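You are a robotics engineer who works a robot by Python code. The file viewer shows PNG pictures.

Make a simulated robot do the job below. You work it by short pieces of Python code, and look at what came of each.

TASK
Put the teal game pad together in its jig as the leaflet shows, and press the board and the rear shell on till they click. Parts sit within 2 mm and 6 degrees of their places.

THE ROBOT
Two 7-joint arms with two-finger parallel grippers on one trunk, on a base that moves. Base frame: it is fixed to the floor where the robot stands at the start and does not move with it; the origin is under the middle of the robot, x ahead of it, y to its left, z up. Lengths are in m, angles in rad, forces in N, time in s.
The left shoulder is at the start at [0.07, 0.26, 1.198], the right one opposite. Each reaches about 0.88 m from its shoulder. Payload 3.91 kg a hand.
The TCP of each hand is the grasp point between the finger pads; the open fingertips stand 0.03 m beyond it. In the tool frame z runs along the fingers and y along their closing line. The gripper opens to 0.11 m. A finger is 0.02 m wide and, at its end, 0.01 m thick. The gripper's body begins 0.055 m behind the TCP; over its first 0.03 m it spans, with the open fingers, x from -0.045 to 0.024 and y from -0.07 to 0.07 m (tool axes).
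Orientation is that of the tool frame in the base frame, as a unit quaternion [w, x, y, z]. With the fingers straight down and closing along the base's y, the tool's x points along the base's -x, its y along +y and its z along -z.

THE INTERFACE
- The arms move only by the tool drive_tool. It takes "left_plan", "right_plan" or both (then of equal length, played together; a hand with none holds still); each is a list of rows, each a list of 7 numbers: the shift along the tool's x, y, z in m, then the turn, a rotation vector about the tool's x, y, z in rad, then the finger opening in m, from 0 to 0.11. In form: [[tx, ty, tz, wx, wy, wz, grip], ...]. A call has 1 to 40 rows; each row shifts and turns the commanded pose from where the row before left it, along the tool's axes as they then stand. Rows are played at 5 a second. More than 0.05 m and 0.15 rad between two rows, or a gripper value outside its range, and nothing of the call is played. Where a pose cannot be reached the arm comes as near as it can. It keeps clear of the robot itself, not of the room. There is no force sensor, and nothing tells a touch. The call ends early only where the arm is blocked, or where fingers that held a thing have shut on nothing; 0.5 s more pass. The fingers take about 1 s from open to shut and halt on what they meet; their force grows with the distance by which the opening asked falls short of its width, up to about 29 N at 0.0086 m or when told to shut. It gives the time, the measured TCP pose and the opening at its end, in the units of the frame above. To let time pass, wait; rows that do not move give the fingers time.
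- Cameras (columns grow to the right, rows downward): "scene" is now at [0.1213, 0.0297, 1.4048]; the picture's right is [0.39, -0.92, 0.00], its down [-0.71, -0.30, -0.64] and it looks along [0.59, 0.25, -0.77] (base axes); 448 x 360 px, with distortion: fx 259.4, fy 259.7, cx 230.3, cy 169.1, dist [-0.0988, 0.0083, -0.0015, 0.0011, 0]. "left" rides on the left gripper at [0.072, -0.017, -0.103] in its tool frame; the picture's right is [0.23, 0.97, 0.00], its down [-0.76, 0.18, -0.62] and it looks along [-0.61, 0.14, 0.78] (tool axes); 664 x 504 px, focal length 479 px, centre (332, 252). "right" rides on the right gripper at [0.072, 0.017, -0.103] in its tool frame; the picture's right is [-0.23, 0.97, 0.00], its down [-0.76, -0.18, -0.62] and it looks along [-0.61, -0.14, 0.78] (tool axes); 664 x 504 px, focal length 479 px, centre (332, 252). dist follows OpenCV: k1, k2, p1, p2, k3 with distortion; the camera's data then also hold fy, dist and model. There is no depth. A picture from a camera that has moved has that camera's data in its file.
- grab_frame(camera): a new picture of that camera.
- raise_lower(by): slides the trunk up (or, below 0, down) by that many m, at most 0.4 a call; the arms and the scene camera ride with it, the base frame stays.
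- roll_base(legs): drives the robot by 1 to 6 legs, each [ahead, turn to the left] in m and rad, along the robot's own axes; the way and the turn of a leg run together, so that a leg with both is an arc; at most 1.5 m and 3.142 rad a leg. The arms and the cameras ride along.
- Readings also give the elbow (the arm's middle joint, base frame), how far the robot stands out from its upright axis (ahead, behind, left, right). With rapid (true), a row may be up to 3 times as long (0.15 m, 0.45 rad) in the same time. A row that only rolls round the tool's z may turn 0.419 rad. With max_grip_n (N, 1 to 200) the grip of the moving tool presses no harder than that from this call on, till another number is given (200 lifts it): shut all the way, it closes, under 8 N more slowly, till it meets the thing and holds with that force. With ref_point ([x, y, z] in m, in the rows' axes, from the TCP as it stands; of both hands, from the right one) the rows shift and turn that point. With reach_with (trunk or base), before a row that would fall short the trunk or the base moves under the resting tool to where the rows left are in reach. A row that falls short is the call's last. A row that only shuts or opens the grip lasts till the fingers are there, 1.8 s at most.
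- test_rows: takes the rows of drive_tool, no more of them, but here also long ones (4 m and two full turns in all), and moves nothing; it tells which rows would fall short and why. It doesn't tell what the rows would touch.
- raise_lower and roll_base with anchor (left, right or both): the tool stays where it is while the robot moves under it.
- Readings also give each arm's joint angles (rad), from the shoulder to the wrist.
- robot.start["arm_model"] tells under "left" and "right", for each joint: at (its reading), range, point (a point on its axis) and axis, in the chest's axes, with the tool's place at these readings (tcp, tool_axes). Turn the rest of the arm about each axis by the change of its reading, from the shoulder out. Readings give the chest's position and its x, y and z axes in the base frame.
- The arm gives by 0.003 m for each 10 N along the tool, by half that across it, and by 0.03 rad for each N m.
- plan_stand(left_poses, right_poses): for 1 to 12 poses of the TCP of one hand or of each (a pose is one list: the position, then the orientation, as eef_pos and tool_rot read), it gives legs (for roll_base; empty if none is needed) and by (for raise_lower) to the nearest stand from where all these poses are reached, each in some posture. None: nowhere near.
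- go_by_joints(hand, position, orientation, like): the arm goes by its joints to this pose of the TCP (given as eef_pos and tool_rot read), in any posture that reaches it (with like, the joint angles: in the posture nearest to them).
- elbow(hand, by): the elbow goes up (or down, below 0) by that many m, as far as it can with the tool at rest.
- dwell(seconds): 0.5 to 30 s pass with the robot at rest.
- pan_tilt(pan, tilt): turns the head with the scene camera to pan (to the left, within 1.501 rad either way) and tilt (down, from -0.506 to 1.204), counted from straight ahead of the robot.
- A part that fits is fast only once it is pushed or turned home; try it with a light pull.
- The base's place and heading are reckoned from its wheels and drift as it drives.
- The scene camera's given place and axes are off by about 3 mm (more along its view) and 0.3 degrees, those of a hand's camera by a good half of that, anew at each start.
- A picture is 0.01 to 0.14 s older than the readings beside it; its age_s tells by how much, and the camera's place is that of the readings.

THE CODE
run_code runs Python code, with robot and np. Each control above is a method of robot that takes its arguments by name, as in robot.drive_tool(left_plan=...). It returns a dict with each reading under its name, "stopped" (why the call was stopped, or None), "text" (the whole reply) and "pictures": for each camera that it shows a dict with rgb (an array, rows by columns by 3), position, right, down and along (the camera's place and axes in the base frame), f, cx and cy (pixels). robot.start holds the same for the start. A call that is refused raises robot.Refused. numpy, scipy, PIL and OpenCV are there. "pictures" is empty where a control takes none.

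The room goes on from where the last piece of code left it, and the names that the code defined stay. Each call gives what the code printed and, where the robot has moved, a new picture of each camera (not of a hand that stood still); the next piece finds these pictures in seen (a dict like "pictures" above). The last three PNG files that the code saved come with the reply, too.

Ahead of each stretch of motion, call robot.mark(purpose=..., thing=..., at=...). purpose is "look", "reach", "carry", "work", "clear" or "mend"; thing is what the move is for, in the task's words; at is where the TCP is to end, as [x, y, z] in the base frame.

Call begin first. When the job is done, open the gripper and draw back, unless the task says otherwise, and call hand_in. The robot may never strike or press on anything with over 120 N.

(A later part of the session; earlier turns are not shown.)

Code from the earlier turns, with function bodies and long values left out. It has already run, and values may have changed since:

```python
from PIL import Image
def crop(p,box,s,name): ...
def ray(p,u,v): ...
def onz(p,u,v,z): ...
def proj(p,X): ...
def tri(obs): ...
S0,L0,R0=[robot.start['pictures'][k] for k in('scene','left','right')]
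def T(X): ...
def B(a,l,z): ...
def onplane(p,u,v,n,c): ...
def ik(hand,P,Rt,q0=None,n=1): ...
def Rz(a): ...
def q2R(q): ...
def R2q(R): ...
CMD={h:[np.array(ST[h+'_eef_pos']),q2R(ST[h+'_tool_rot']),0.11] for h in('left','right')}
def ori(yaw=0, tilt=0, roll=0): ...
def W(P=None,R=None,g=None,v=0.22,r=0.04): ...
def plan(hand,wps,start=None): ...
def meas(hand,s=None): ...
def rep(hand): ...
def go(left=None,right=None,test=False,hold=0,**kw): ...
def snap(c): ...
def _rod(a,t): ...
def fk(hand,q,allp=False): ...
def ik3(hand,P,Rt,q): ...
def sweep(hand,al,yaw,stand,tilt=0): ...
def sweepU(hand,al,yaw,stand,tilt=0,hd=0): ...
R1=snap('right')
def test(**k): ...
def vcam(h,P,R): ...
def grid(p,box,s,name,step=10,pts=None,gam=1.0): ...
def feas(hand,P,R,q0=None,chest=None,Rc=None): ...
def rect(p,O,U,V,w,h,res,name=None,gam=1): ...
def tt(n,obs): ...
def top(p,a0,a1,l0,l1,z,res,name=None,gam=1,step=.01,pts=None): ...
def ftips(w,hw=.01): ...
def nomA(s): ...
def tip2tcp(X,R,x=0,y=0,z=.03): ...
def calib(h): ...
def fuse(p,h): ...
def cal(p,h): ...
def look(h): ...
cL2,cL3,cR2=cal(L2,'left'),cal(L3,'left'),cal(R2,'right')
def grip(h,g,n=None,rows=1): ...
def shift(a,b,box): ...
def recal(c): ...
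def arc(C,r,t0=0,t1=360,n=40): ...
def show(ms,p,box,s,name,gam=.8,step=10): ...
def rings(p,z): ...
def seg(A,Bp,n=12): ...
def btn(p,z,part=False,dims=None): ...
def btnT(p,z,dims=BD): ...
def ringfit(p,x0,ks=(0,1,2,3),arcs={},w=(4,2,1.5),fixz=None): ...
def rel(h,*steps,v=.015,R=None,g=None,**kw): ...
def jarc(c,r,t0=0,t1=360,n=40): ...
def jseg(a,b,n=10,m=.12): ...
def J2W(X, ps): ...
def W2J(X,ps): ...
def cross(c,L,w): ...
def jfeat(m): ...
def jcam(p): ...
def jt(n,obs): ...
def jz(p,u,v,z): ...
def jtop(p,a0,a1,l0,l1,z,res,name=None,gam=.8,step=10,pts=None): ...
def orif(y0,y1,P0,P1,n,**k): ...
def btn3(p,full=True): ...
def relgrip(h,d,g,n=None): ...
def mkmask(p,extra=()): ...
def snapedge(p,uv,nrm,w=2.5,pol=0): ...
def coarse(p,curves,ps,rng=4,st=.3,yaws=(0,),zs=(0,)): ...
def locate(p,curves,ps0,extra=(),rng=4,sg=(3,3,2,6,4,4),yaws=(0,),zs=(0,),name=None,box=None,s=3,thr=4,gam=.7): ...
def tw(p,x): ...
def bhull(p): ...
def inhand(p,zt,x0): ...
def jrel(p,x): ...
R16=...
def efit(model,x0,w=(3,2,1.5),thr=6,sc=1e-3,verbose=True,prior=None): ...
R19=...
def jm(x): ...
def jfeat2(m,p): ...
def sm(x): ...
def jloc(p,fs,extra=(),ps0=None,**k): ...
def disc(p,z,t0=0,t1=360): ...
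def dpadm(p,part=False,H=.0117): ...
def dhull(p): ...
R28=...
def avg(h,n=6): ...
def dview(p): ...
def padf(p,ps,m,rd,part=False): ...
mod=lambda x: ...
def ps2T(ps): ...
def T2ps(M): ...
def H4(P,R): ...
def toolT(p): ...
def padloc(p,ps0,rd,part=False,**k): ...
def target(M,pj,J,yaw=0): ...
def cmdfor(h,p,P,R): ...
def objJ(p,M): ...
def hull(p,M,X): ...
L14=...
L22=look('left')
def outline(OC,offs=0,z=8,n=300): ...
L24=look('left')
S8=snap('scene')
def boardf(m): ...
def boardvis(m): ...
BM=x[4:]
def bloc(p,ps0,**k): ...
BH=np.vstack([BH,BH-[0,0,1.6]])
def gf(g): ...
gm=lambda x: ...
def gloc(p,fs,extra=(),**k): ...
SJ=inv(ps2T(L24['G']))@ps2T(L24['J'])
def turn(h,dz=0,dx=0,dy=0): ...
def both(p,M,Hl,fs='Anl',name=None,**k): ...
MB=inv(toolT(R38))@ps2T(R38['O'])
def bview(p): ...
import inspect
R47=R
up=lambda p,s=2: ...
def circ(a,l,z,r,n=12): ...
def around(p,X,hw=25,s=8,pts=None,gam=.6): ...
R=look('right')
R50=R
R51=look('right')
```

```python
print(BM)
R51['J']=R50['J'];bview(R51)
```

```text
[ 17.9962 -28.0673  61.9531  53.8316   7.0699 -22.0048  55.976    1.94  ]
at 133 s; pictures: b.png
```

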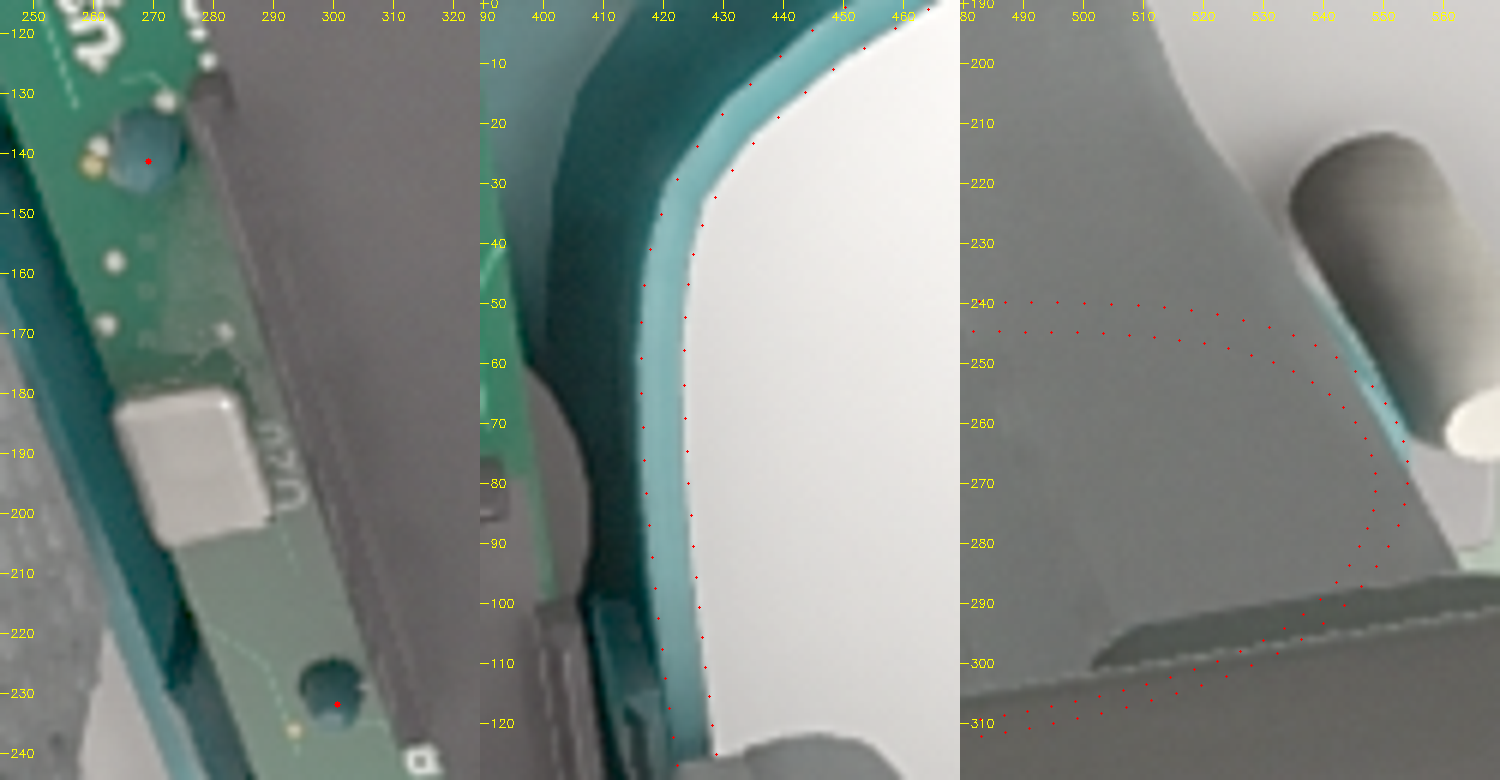

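```python
P0=CMD['right'][0].copy();BGRIP=[P0.copy(),CMD['right'][1].copy()]
robot.mark(purpose='reach',thing='board',at=(P0+B(-.003,-.0008,.010)).tolist())
o=go(right=[W(P0+B(-.001,0,.009),None,.054,v=.04,r=.002),W(P0+B(-.003,-.0008,.011),None,0.0,v=.004,r=.001)],hold=2)
R=look('right');gloc(R,'APQnlf',zs=(-1.5,0,1.5),sg=(3,3,3,6,5,5));R['J']=T2ps(ps2T(R['G'])@SJ);R52=R
TIP=np.eye(4);TIP[2,3]=.03;print(objJ(R,TIP)[0])
```

```text
right t 134.6 T [0.5307 0.1559 0.9369] err mm [-0.0988  2.8143 -0.2793] rot err deg [ 0.15  0.08 -0.18] w 0.0 q [1.566, -0.211, -1.977, 1.297, -1.178, 0.093, 1.742] elbow [ 0.5155 -0.0624  1.2895] chest z 1.3043
fused-cmd mm [-0.2  3.   0.7] deg [ 0.12  0.06 -0.2 ]
pose [538.33 155.89 886.43  -1.28  -8.16 -10.79]
 med 0.19 119
[-7.0775  0.1772 21.396 ]
at 135 s; pictures: scene, right
```

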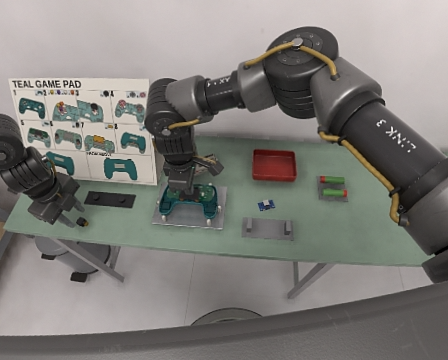

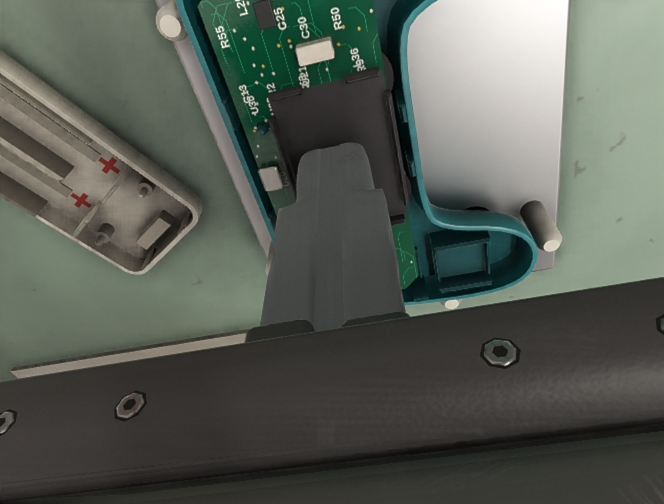

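```python
P0=CMD['right'][0].copy()
robot.mark(purpose='work',thing='board',at=(P0+B(0,0,-.009)).tolist())
o=go(right=[W(P0+B(-.0005,0,-.007),v=.03,r=.001),W(P0+B(-.0005,0,-.0215),v=.015,r=.001)],hold=3)
R=look('right');gloc(R,'APQnlf',zs=(-1.5,0,1.5),sg=(3,3,3,6,5,5));R['J']=T2ps(ps2T(R['G'])@SJ);R53=R
print(objJ(R,TIP)[0]);bview(R)
```

```text
right t 136.9 T [0.5309 0.1552 0.9274] err mm [ 0.5229  2.1546 11.7207] rot err deg [ 0.19 -0.17 -0.25] w 0.0 q [1.545, -0.216, -1.988, 1.272, -1.169, 0.082, 1.728] elbow [ 0.5203 -0.0603  1.2807] chest z 1.3048
fused-cmd mm [ 0.3  2.6 12.6] deg [ 0.18 -0.18 -0.25]
pose [539.91 155.2  885.27   3.99  -2.88   4.75]
 med 0.14 106
[-8.855   0.662  12.7603]
at 137 s; pictures: scene, right, b.png
```

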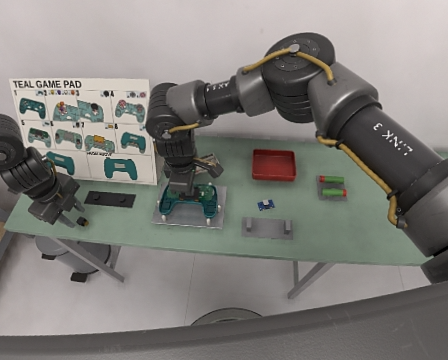

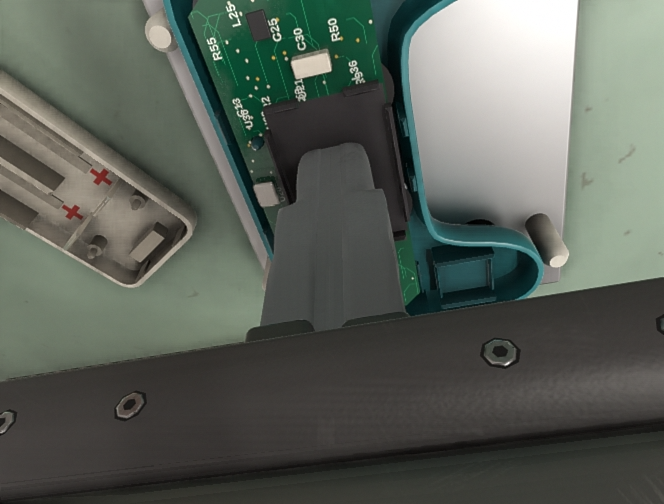

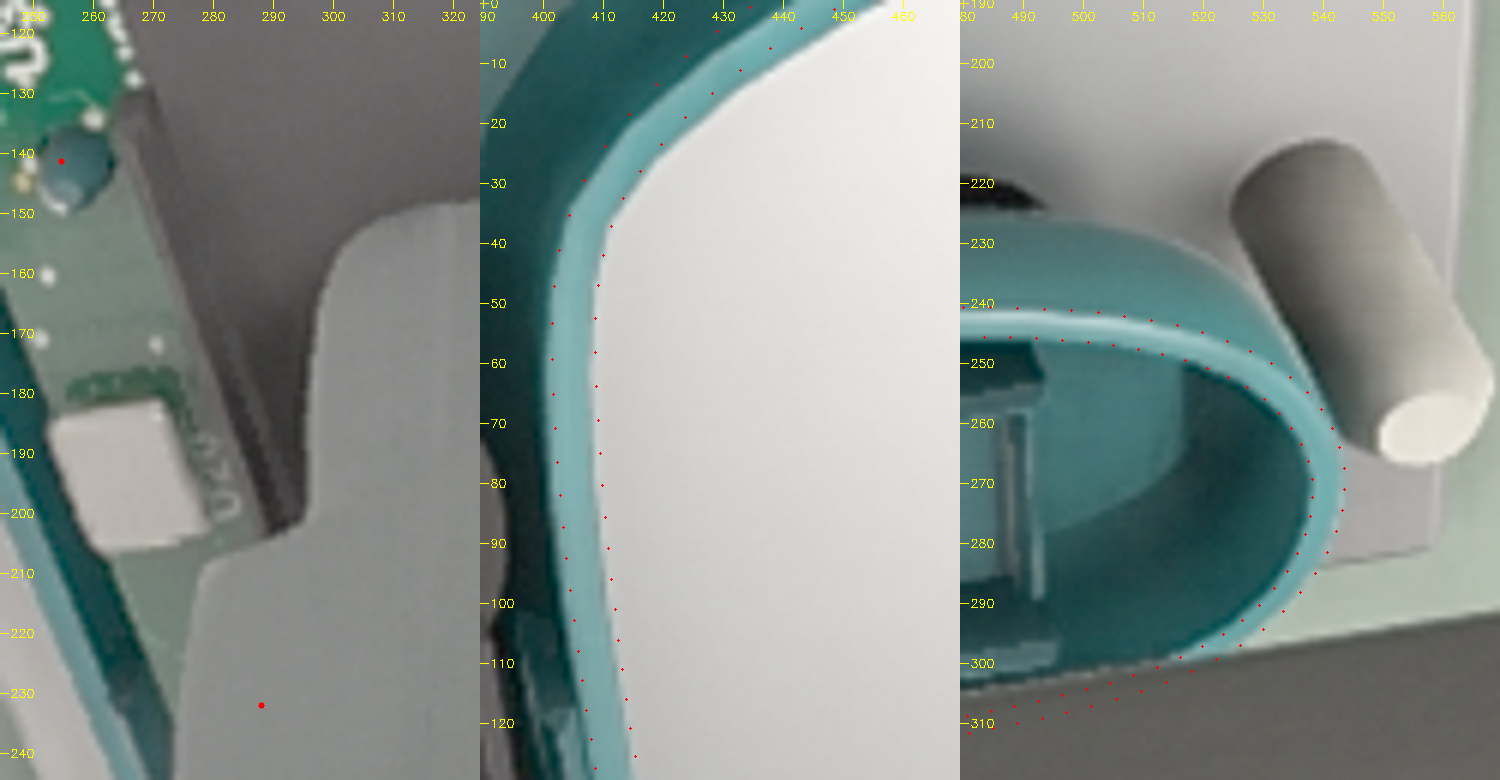

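```python
P1=CMD['right'][0].copy()
Pg=P1+B(.003,-.0003,.0105)
robot.mark(purpose='reach',thing='board',at=Pg.tolist())
o=go(right=[W(P1+B(0,0,.0205),None,0.,v=.04,r=.001),W(P1+B(.003,-.0003,.0235),None,.054,v=.004,r=.001),W(P1+B(.003,-.0003,.0215),None,.054,v=.006,r=.001),W(Pg,None,.054,v=.02,r=.001)],hold=1)
R=look('right');gloc(R,'APQnlf',zs=(-1.5,0,1.5),sg=(3,3,3,6,5,5));R['J']=T2ps(ps2T(R['G'])@SJ);R54=R
print(objJ(R,TIP)[0]);bview(R)
for n,bx in dict(board=(250,10,380,110),boardL=(310,258,410,310),rim=(400,0,460,60),peg=(150,10,182,55)).items():print(n,shift(R51,R54,bx),shift(R47,R54,bx))
```

```text
right t 139.9 T [0.5328 0.1543 0.9272] err mm [-0.5707  1.4874  1.0207] rot err deg [-0.01  0.1  -0.25] w 0.0542 q [1.56, -0.22, -2.007, 1.278, -1.152, 0.103, 1.737] elbow [ 0.5159 -0.0616  1.2855] chest z 1.3006
fused-cmd mm [-0.9  2.4  1. ] deg [ 0.    0.04 -0.25]
pose [538.49 155.63 885.13   2.88  -1.4    3.38]
 med 0.1 103
[-5.7375 -0.3073 11.8208]
board (array([-5.0786,  4.0041], dtype=float32), 0.992) (array([-3.9211,  1.6322], dtype=float32), 0.991)
boardL (array([-2.7382,  2.7144], dtype=float32), 0.986) (array([-1.8583,  0.4904], dtype=float32), 0.949)
rim (array([-4.9323,  3.1796], dtype=float32), 0.999) (array([-3.6225,  0.2537], dtype=float32), 0.997)
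peg (array([-3.1045,  3.3348], dtype=float32), 0.98) (array([0.4348, 0.0172], dtype=float32), 0.966)
at 140 s; pictures: scene, right, b.png
```

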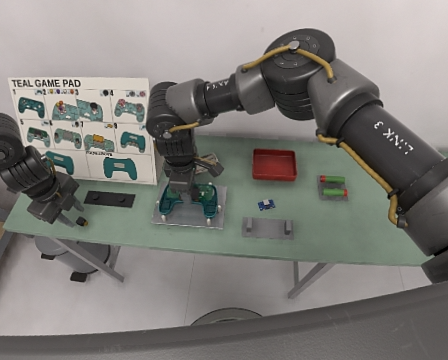

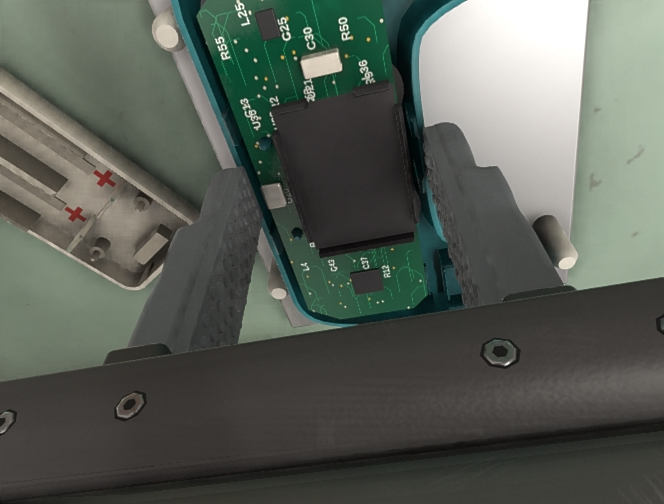

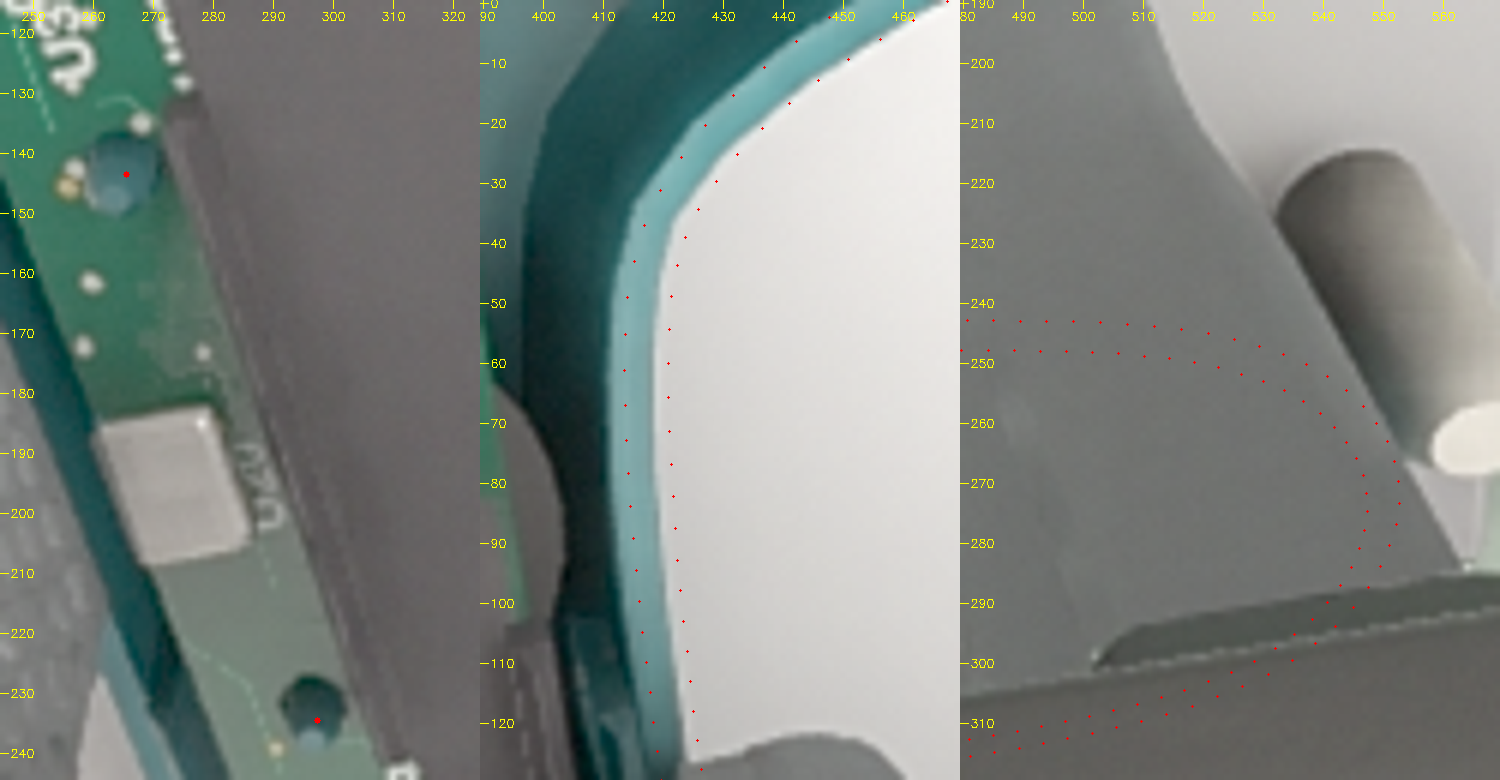

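```python
robot.mark(purpose='work',thing='board',at=(CMD['right'][0]+B(0,0,.004)).tolist())
grip('right',0,n=12)
R55=look('right')
o=rel('right',(0,0,4.2),v=.01,hold=1)
R=look('right');gloc(R,'APQnlf',zs=(-1.5,0,1.5),sg=(3,3,3,6,5,5));R['J']=T2ps(ps2T(R['G'])@SJ);R56=R
print(objJ(R,TIP)[0]);bview(R)
for n,bx in dict(board=(250,10,380,110),boardL=(310,258,410,310),rim=(400,0,460,60),peg=(150,10,182,55)).items():print(n,shift(R55,R56,bx))
```

```text
right t 140.9 T [0.532  0.1553 0.9287] err mm [-1.3093  2.5335  2.5207] rot err deg [-0.08  0.19 -0.25] w 0.0464 q [1.56, -0.218, -2.007, 1.278, -1.152, 0.106, 1.735] elbow [ 0.5159 -0.0616  1.2855] chest z 1.3006
fused-cmd mm [-0.9  2.8  1.9] deg [-0.05  0.2  -0.19]
right t 142.0 T [0.5323 0.1547 0.93  ] err mm [-1.0638  1.9422 -0.3793] rot err deg [-0.01  0.1  -0.25] w 0.0463 q [1.567, -0.218, -2.002, 1.281, -1.159, 0.108, 1.738] elbow [ 0.5163 -0.0611  1.2868] chest z 1.3006
fused-cmd mm [-0.   1.9  0.2] deg [-0.03  0.1  -0.19]
pose [538.66 155.19 884.69   2.66  -3.26   2.37]
 med 0.11 127
[-5.0697 -0.4136 15.7356]
board (array([ 0.0374, -0.028 ], dtype=float32), 0.999)
boardL (array([ 0.0497, -0.0281], dtype=float32), 0.999)
rim (array([0.1576, 0.2172], dtype=float32), 0.997)
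peg (array([ 4.1534, -4.2494], dtype=float32), 0.953)
at 142 s; pictures: scene, right, b.png
```

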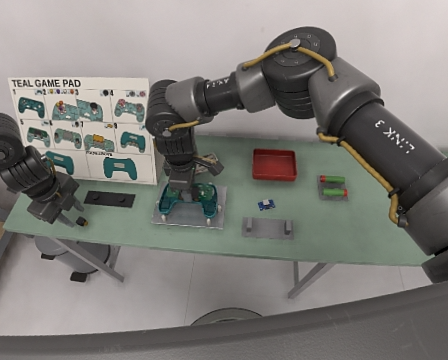

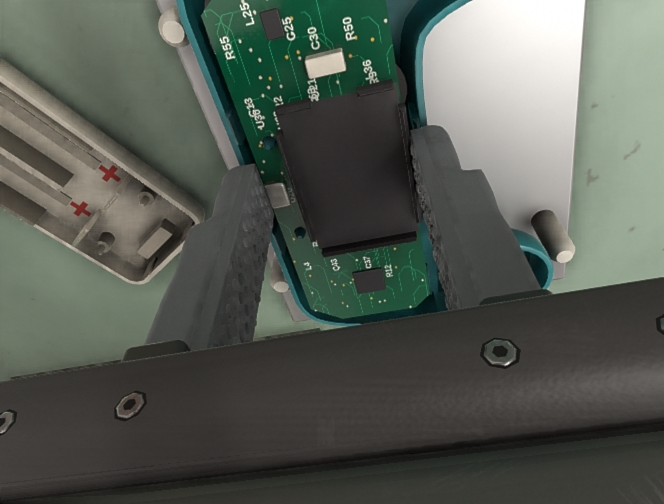

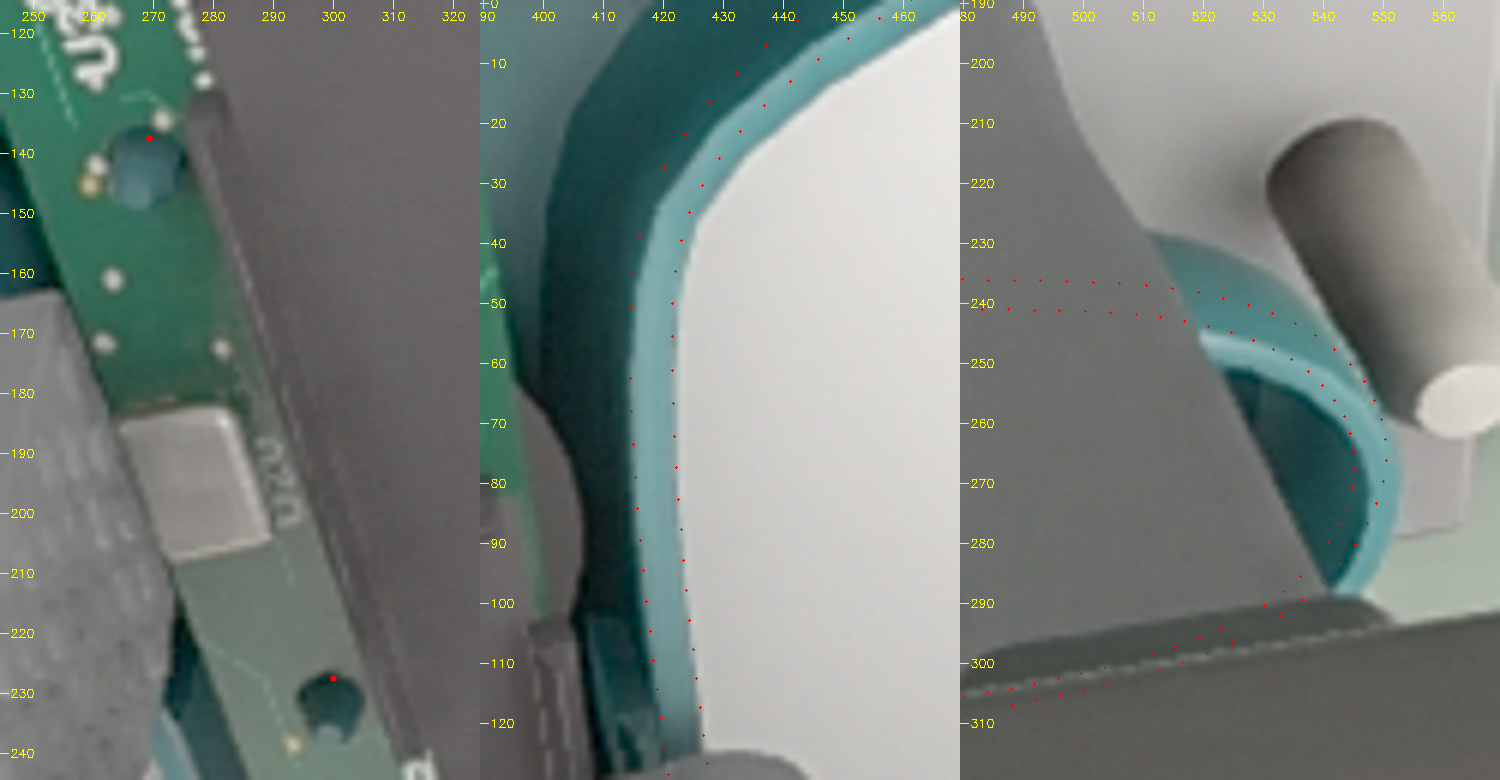

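```python
robot.mark(purpose='work',thing='board',at=(CMD['right'][0]+B(0,0,-.0045)).tolist())
o=rel('right',(0,0,-4.5),v=.012,hold=0)
robot.mark(purpose='clear',thing='board',at=(CMD['right'][0]+B(0,0,.05)).tolist())
grip('right',0.056)
R57=look('right')
L=look('left');L26=L
Image.fromarray(up(L)).save('a.png')
for k in ['R0','R1','cR2','R6','R19']:
    p=globals()[k];print(k,T(p['position']).round(3),T(p['along']).round(2))
Image.fromarray(np.vstack([np.hstack([R0['rgb'],R1['rgb']]),np.hstack([cR2['rgb'],R19['rgb']])])).save('b.png')
Image.fromarray(S8['rgb']).resize((1344,1080),Image.LANCZOS).save('s.png')
```

```text
right t 142.8 T [0.5332 0.1565 0.927 ] err mm [-0.1244  3.7525  1.1207] rot err deg [-0.02  0.1  -0.09] w 0.0467 q [1.56, -0.218, -2.005, 1.278, -1.154, 0.105, 1.733] elbow [ 0.5152 -0.0643  1.2868] chest z 1.3006
right t 143.5 T [0.5328 0.1559 0.9261] err mm [-0.5108  3.1355  0.2207] rot err deg [ 0.08  0.17 -0.09] w 0.0565 q [1.559, -0.22, -2.007, 1.274, -1.154, 0.105, 1.731] elbow [ 0.5163 -0.0609  1.2868] chest z 1.3006
fused-cmd mm [-1.   2.9  0.3] deg [ 0.04  0.23 -0.12]
fused-cmd mm [-0.7  0.3 -0.7] deg [ 0.12 -0.06  0.19]
R0 [ 0.261 -0.171  1.278] [ 0.54 -0.3  -0.78]
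R1 [ 0.261 -0.171  1.38 ] [ 0.54 -0.31 -0.78]
cR2 [ 0.371 -0.034  1.378] [ 0.62 -0.02 -0.78]
R6 [ 0.687 -0.306  1.034] [-0.5  -0.37 -0.78]
R19 [ 0.643 -0.317  1.008] [ 0.77 -0.14 -0.62]
at 144 s; pictures: scene, right, a.png, b.png, s.png
```

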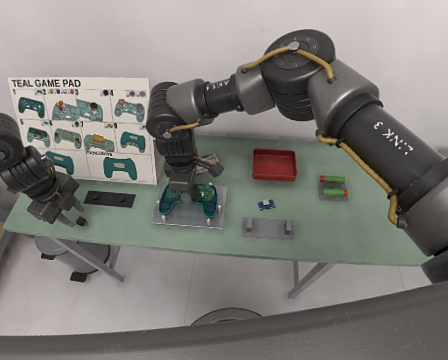

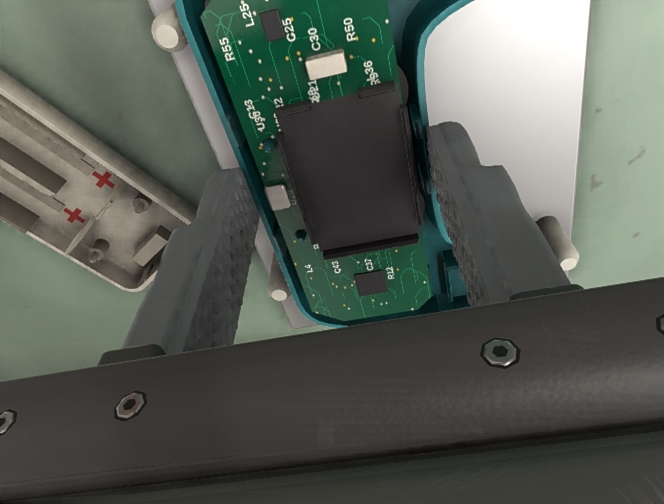

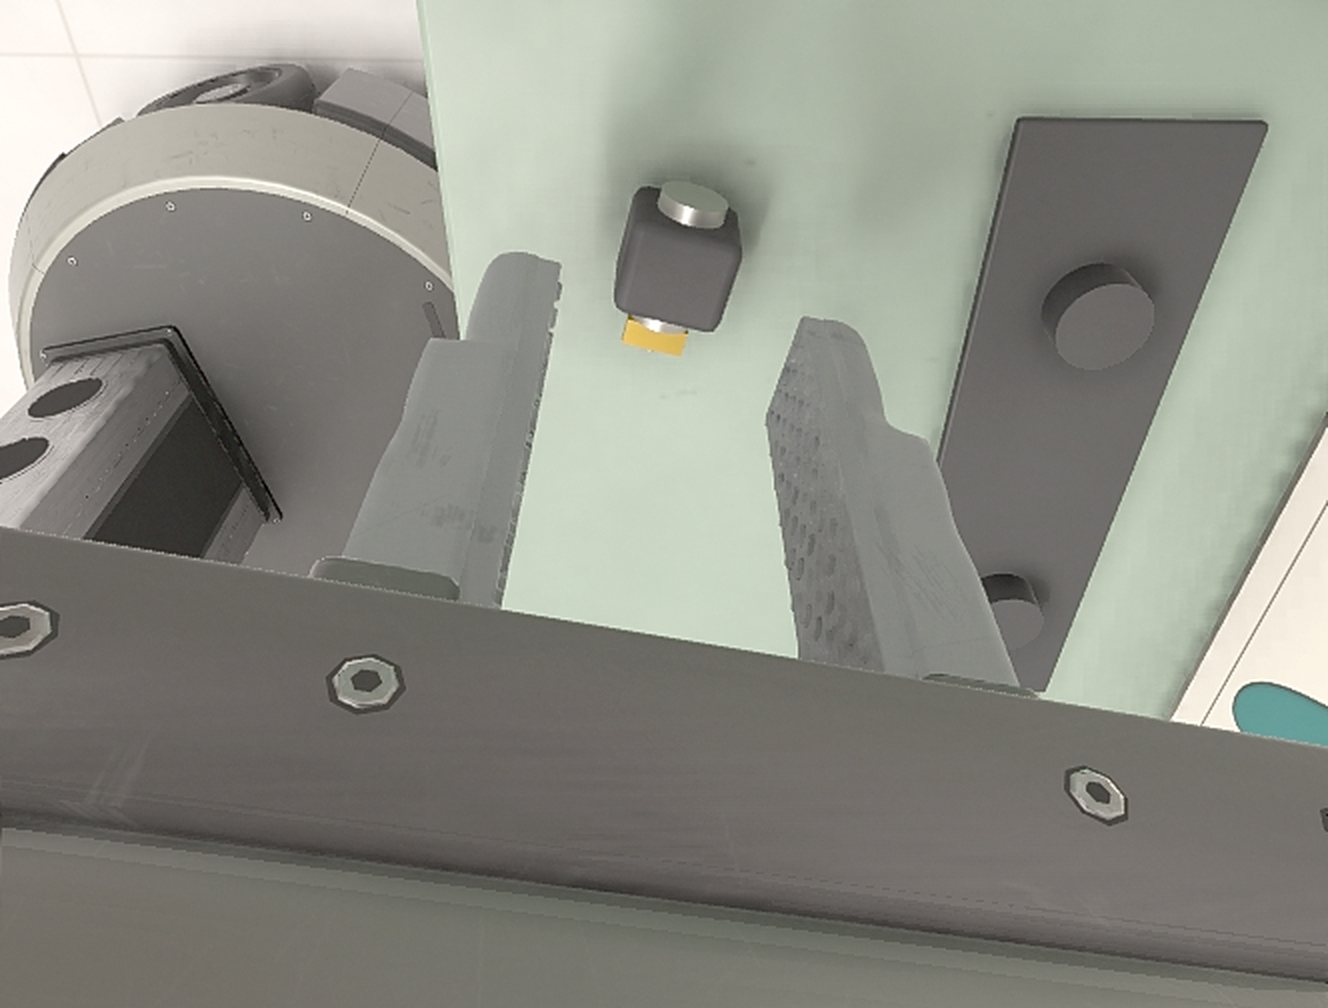

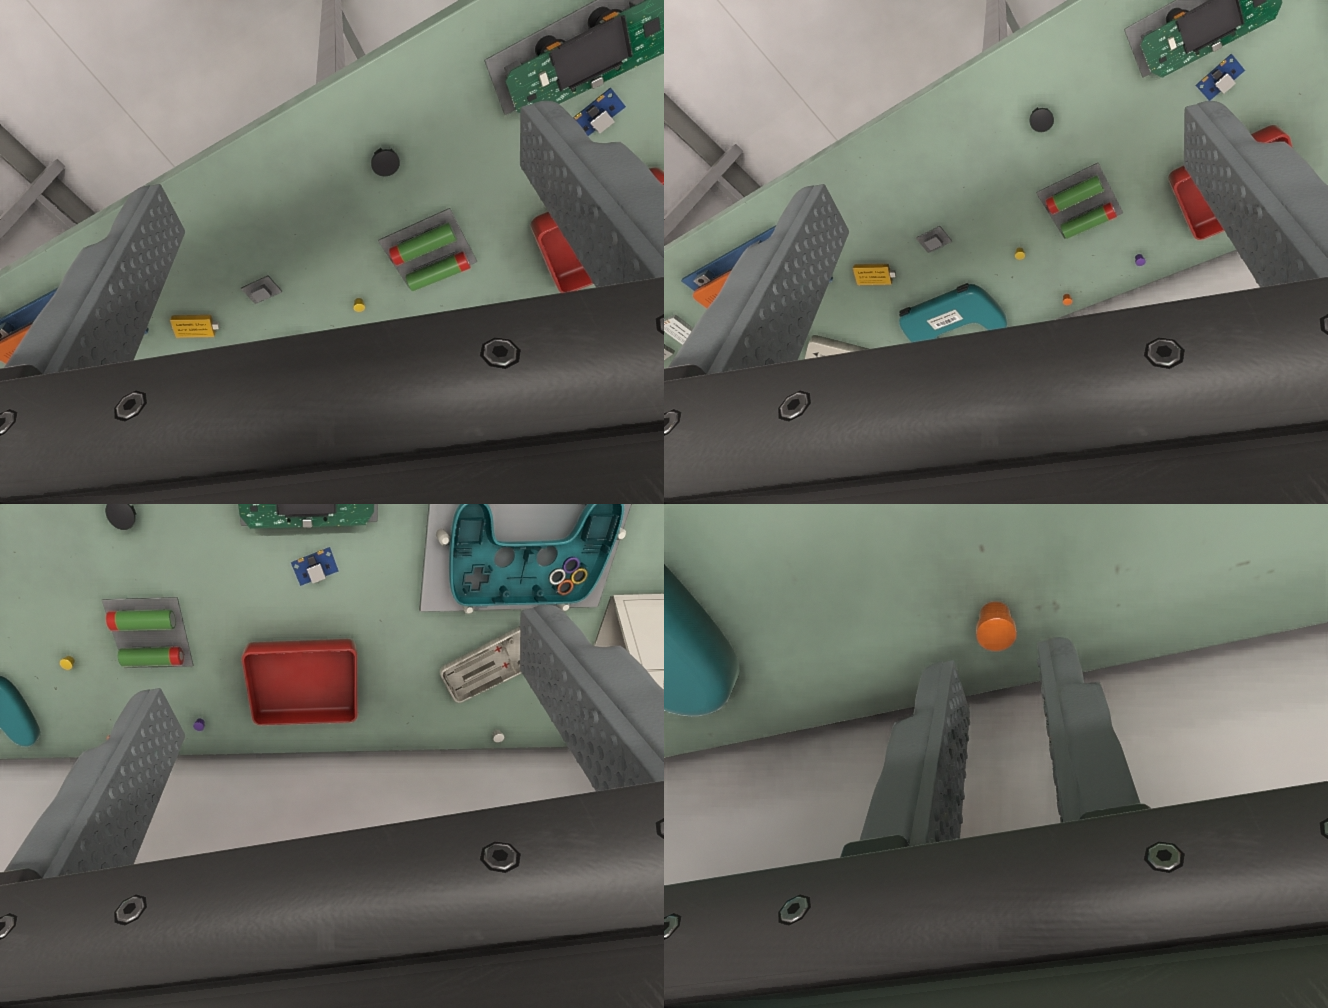

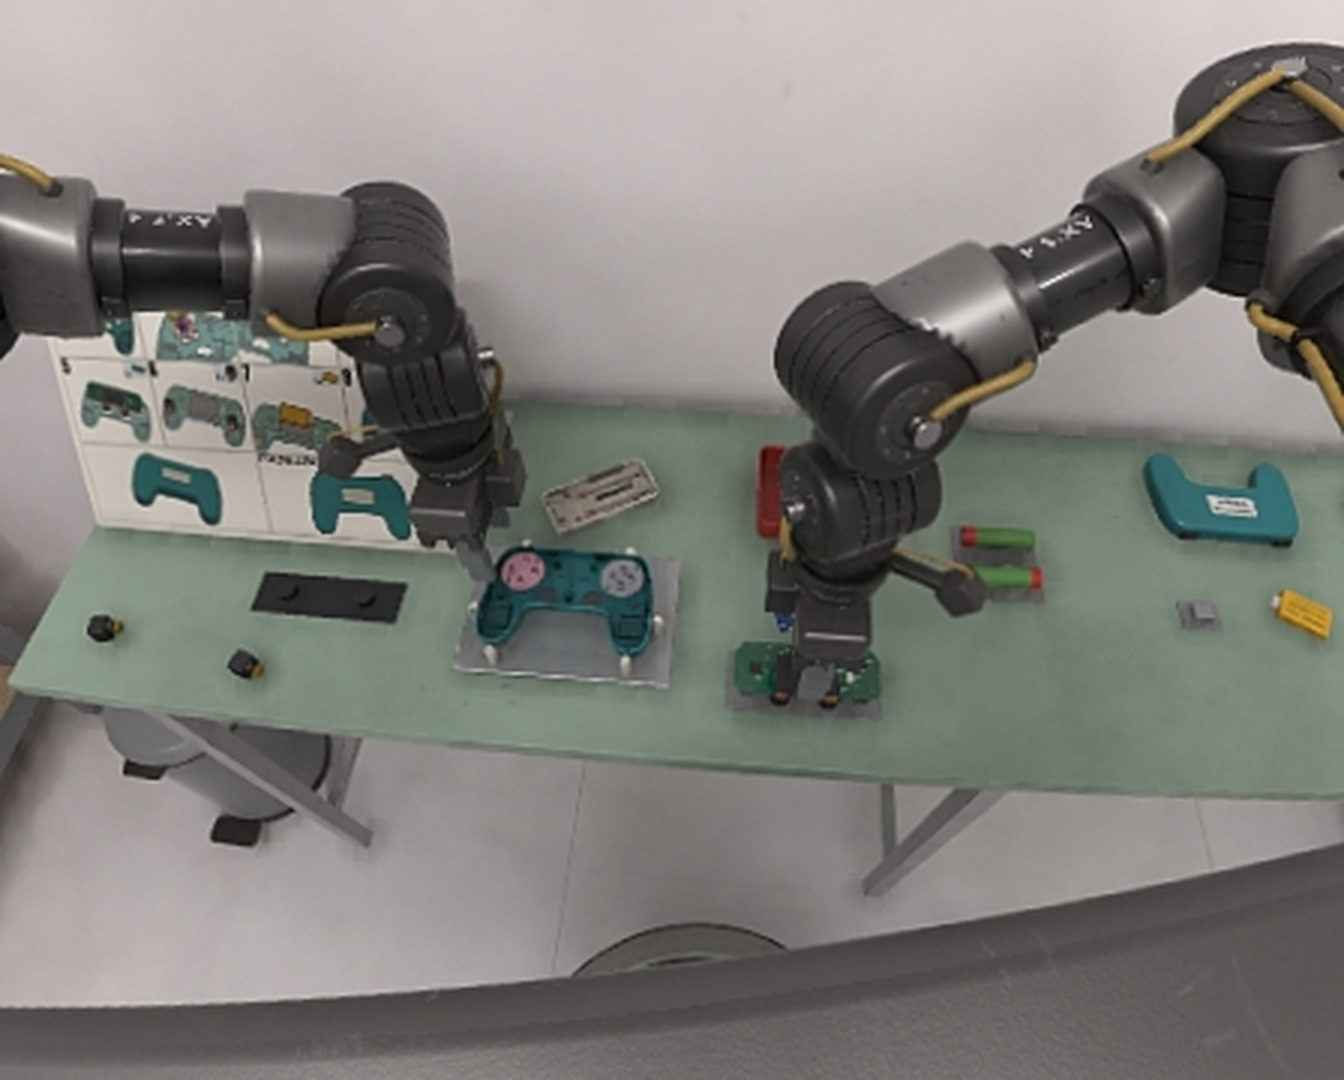

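```python
grid(L26,(295,80,385,190),9,'a.png',gam=.6)
R52['J']=T2ps(ps2T(R52['G'])@SJ)
ims=[around(L22,(-46,61,0),75,4),around(L24,(-46,61,0),60,5),around(R52,(-46,61,0),60,5)]
ims2=[around(R28,(-46,-61,0),75,4),around(L14,(-46,-61,0),75,4),around(R16,(-46,61,0),75,4)]
Image.fromarray(np.vstack([np.hstack(ims),np.hstack(ims2)])).save('b.png')
```

```text
at 144 s; pictures: a.png, b.png
```

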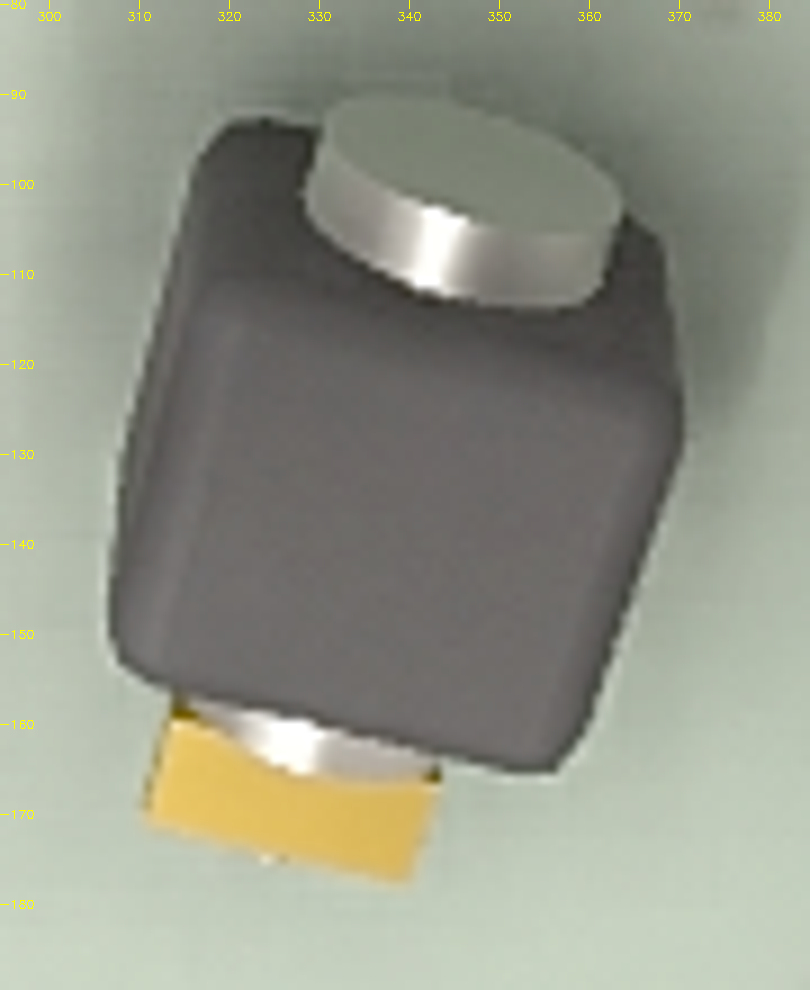

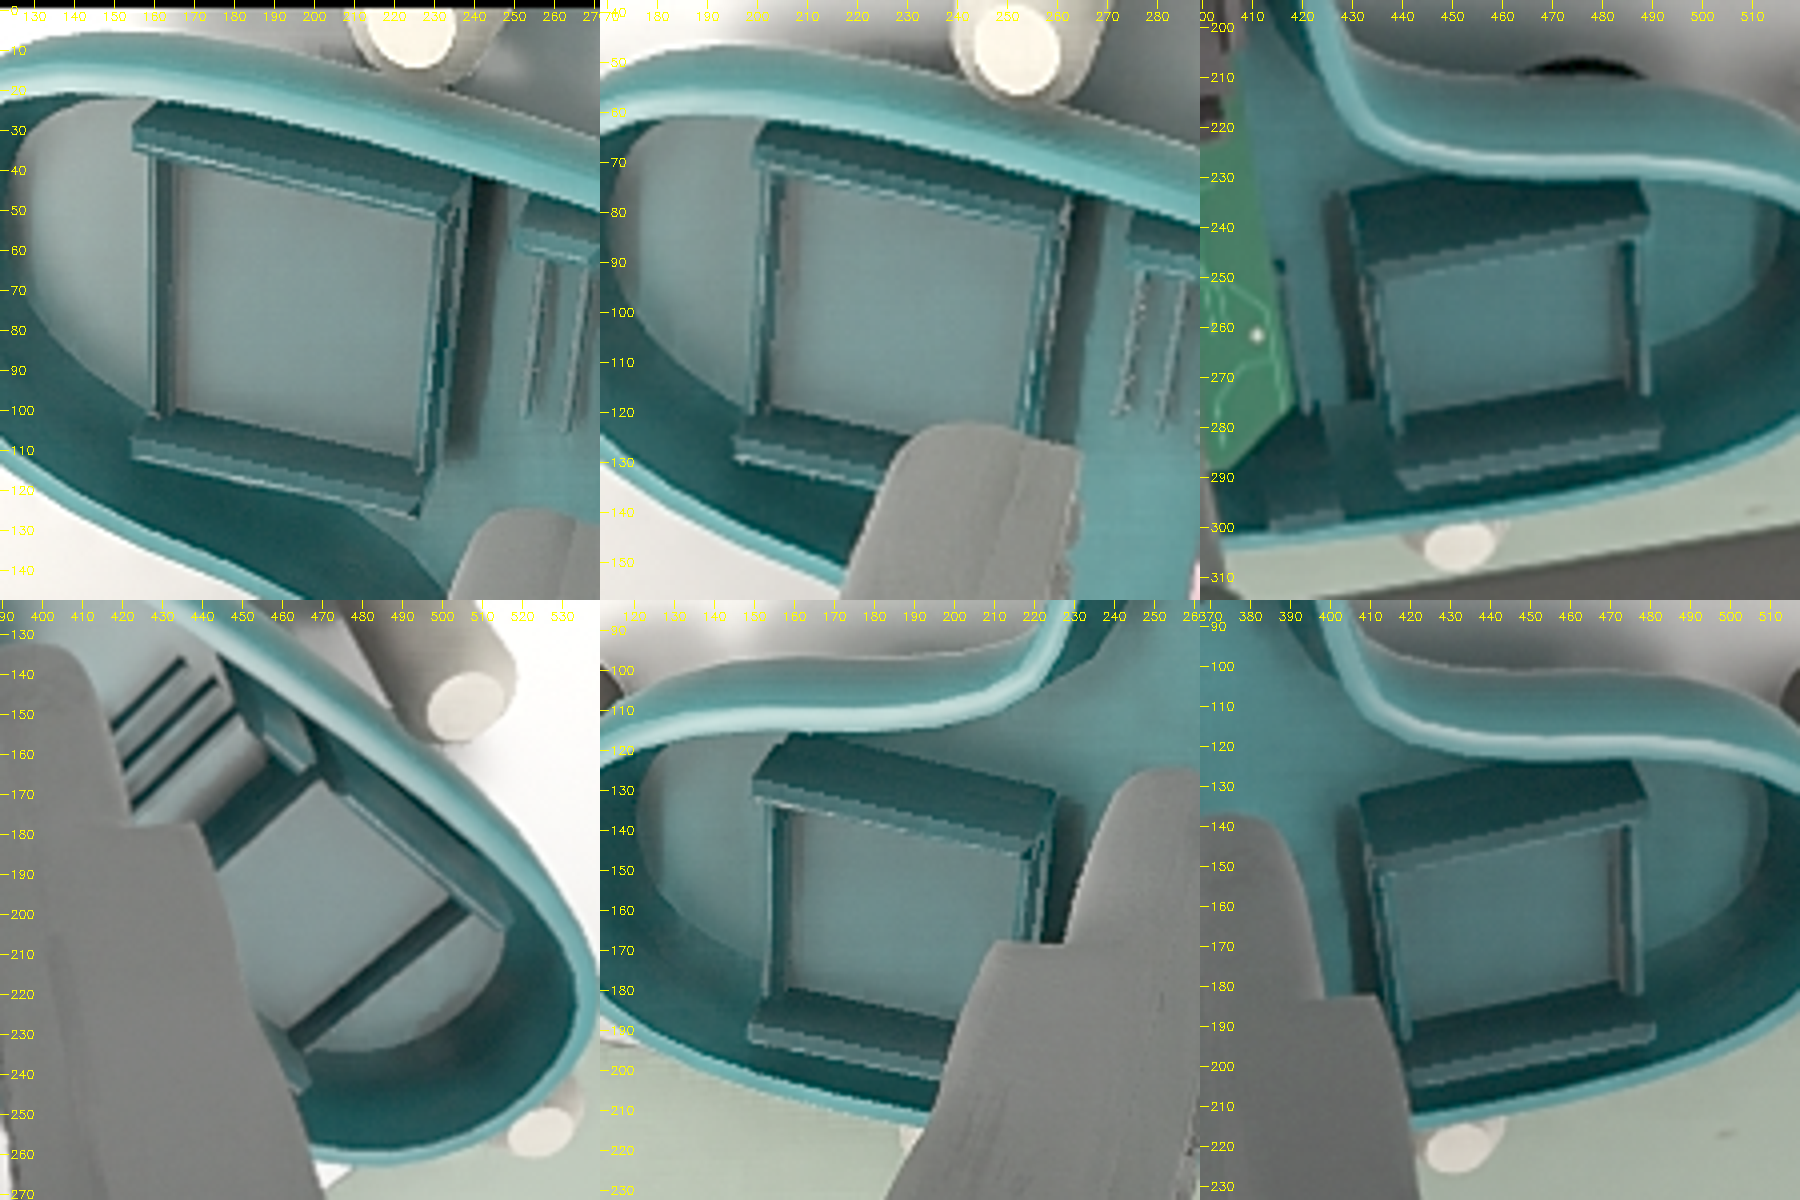

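```python
jt('inner wall near end, pocket side',[(L22,154.5,107),(R16,479,137),(R52,489,241),(L24,195.5,126)])
jt('inner wall near end, other side',[(L22,154.5,111.5),(R16,479,133),(R52,489,237.5),(L24,195.5,129.5)])
jt('outer wall near end, pocket side',[(L22,154.5,35),(R16,481,189),(R52,491,280.5),(L24,199,70)])
jt('outer wall near end, other side',[(L22,154.5,31),(R16,481,193),(R52,491,283.5),(L24,199,67)])
jt('inner wall far end, other side',[(L22,226,126.5),(R16,410.5,148),(R52,432.5,246.5)])
ims=[jtop(p,-62,-30,46,78,z,.06,gam=.55,step=2) for z in (2,) for p in (L22,R16,R52)]
ims2=[jtop(p,-62,-30,-78,-46,z,.06,gam=.55,step=2) for z in (2,) for p in (L14,R28)]+[jtop(L24,-62,-30,46,78,2,.06,gam=.55,step=2)]
Image.fromarray(np.vstack([np.hstack(ims),np.hstack(ims2)])).save('b.png')
```

```text
inner wall near end, pocket side [-56.63  50.21   6.67] [0.34 0.07 0.51 0.28]
inner wall near end, other side [-56.66  48.69   6.54] [0.34 0.03 0.46 0.22]
outer wall near end, pocket side [-56.79  71.63   6.64] [0.18 0.13 0.37 0.17]
outer wall near end, other side [-56.66  72.89   7.19] [0.18 0.14 0.41 0.25]
inner wall far end, other side [-34.89  48.72   6.15] [0.33 0.27 0.39]
at 144 s; pictures: b.png
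```

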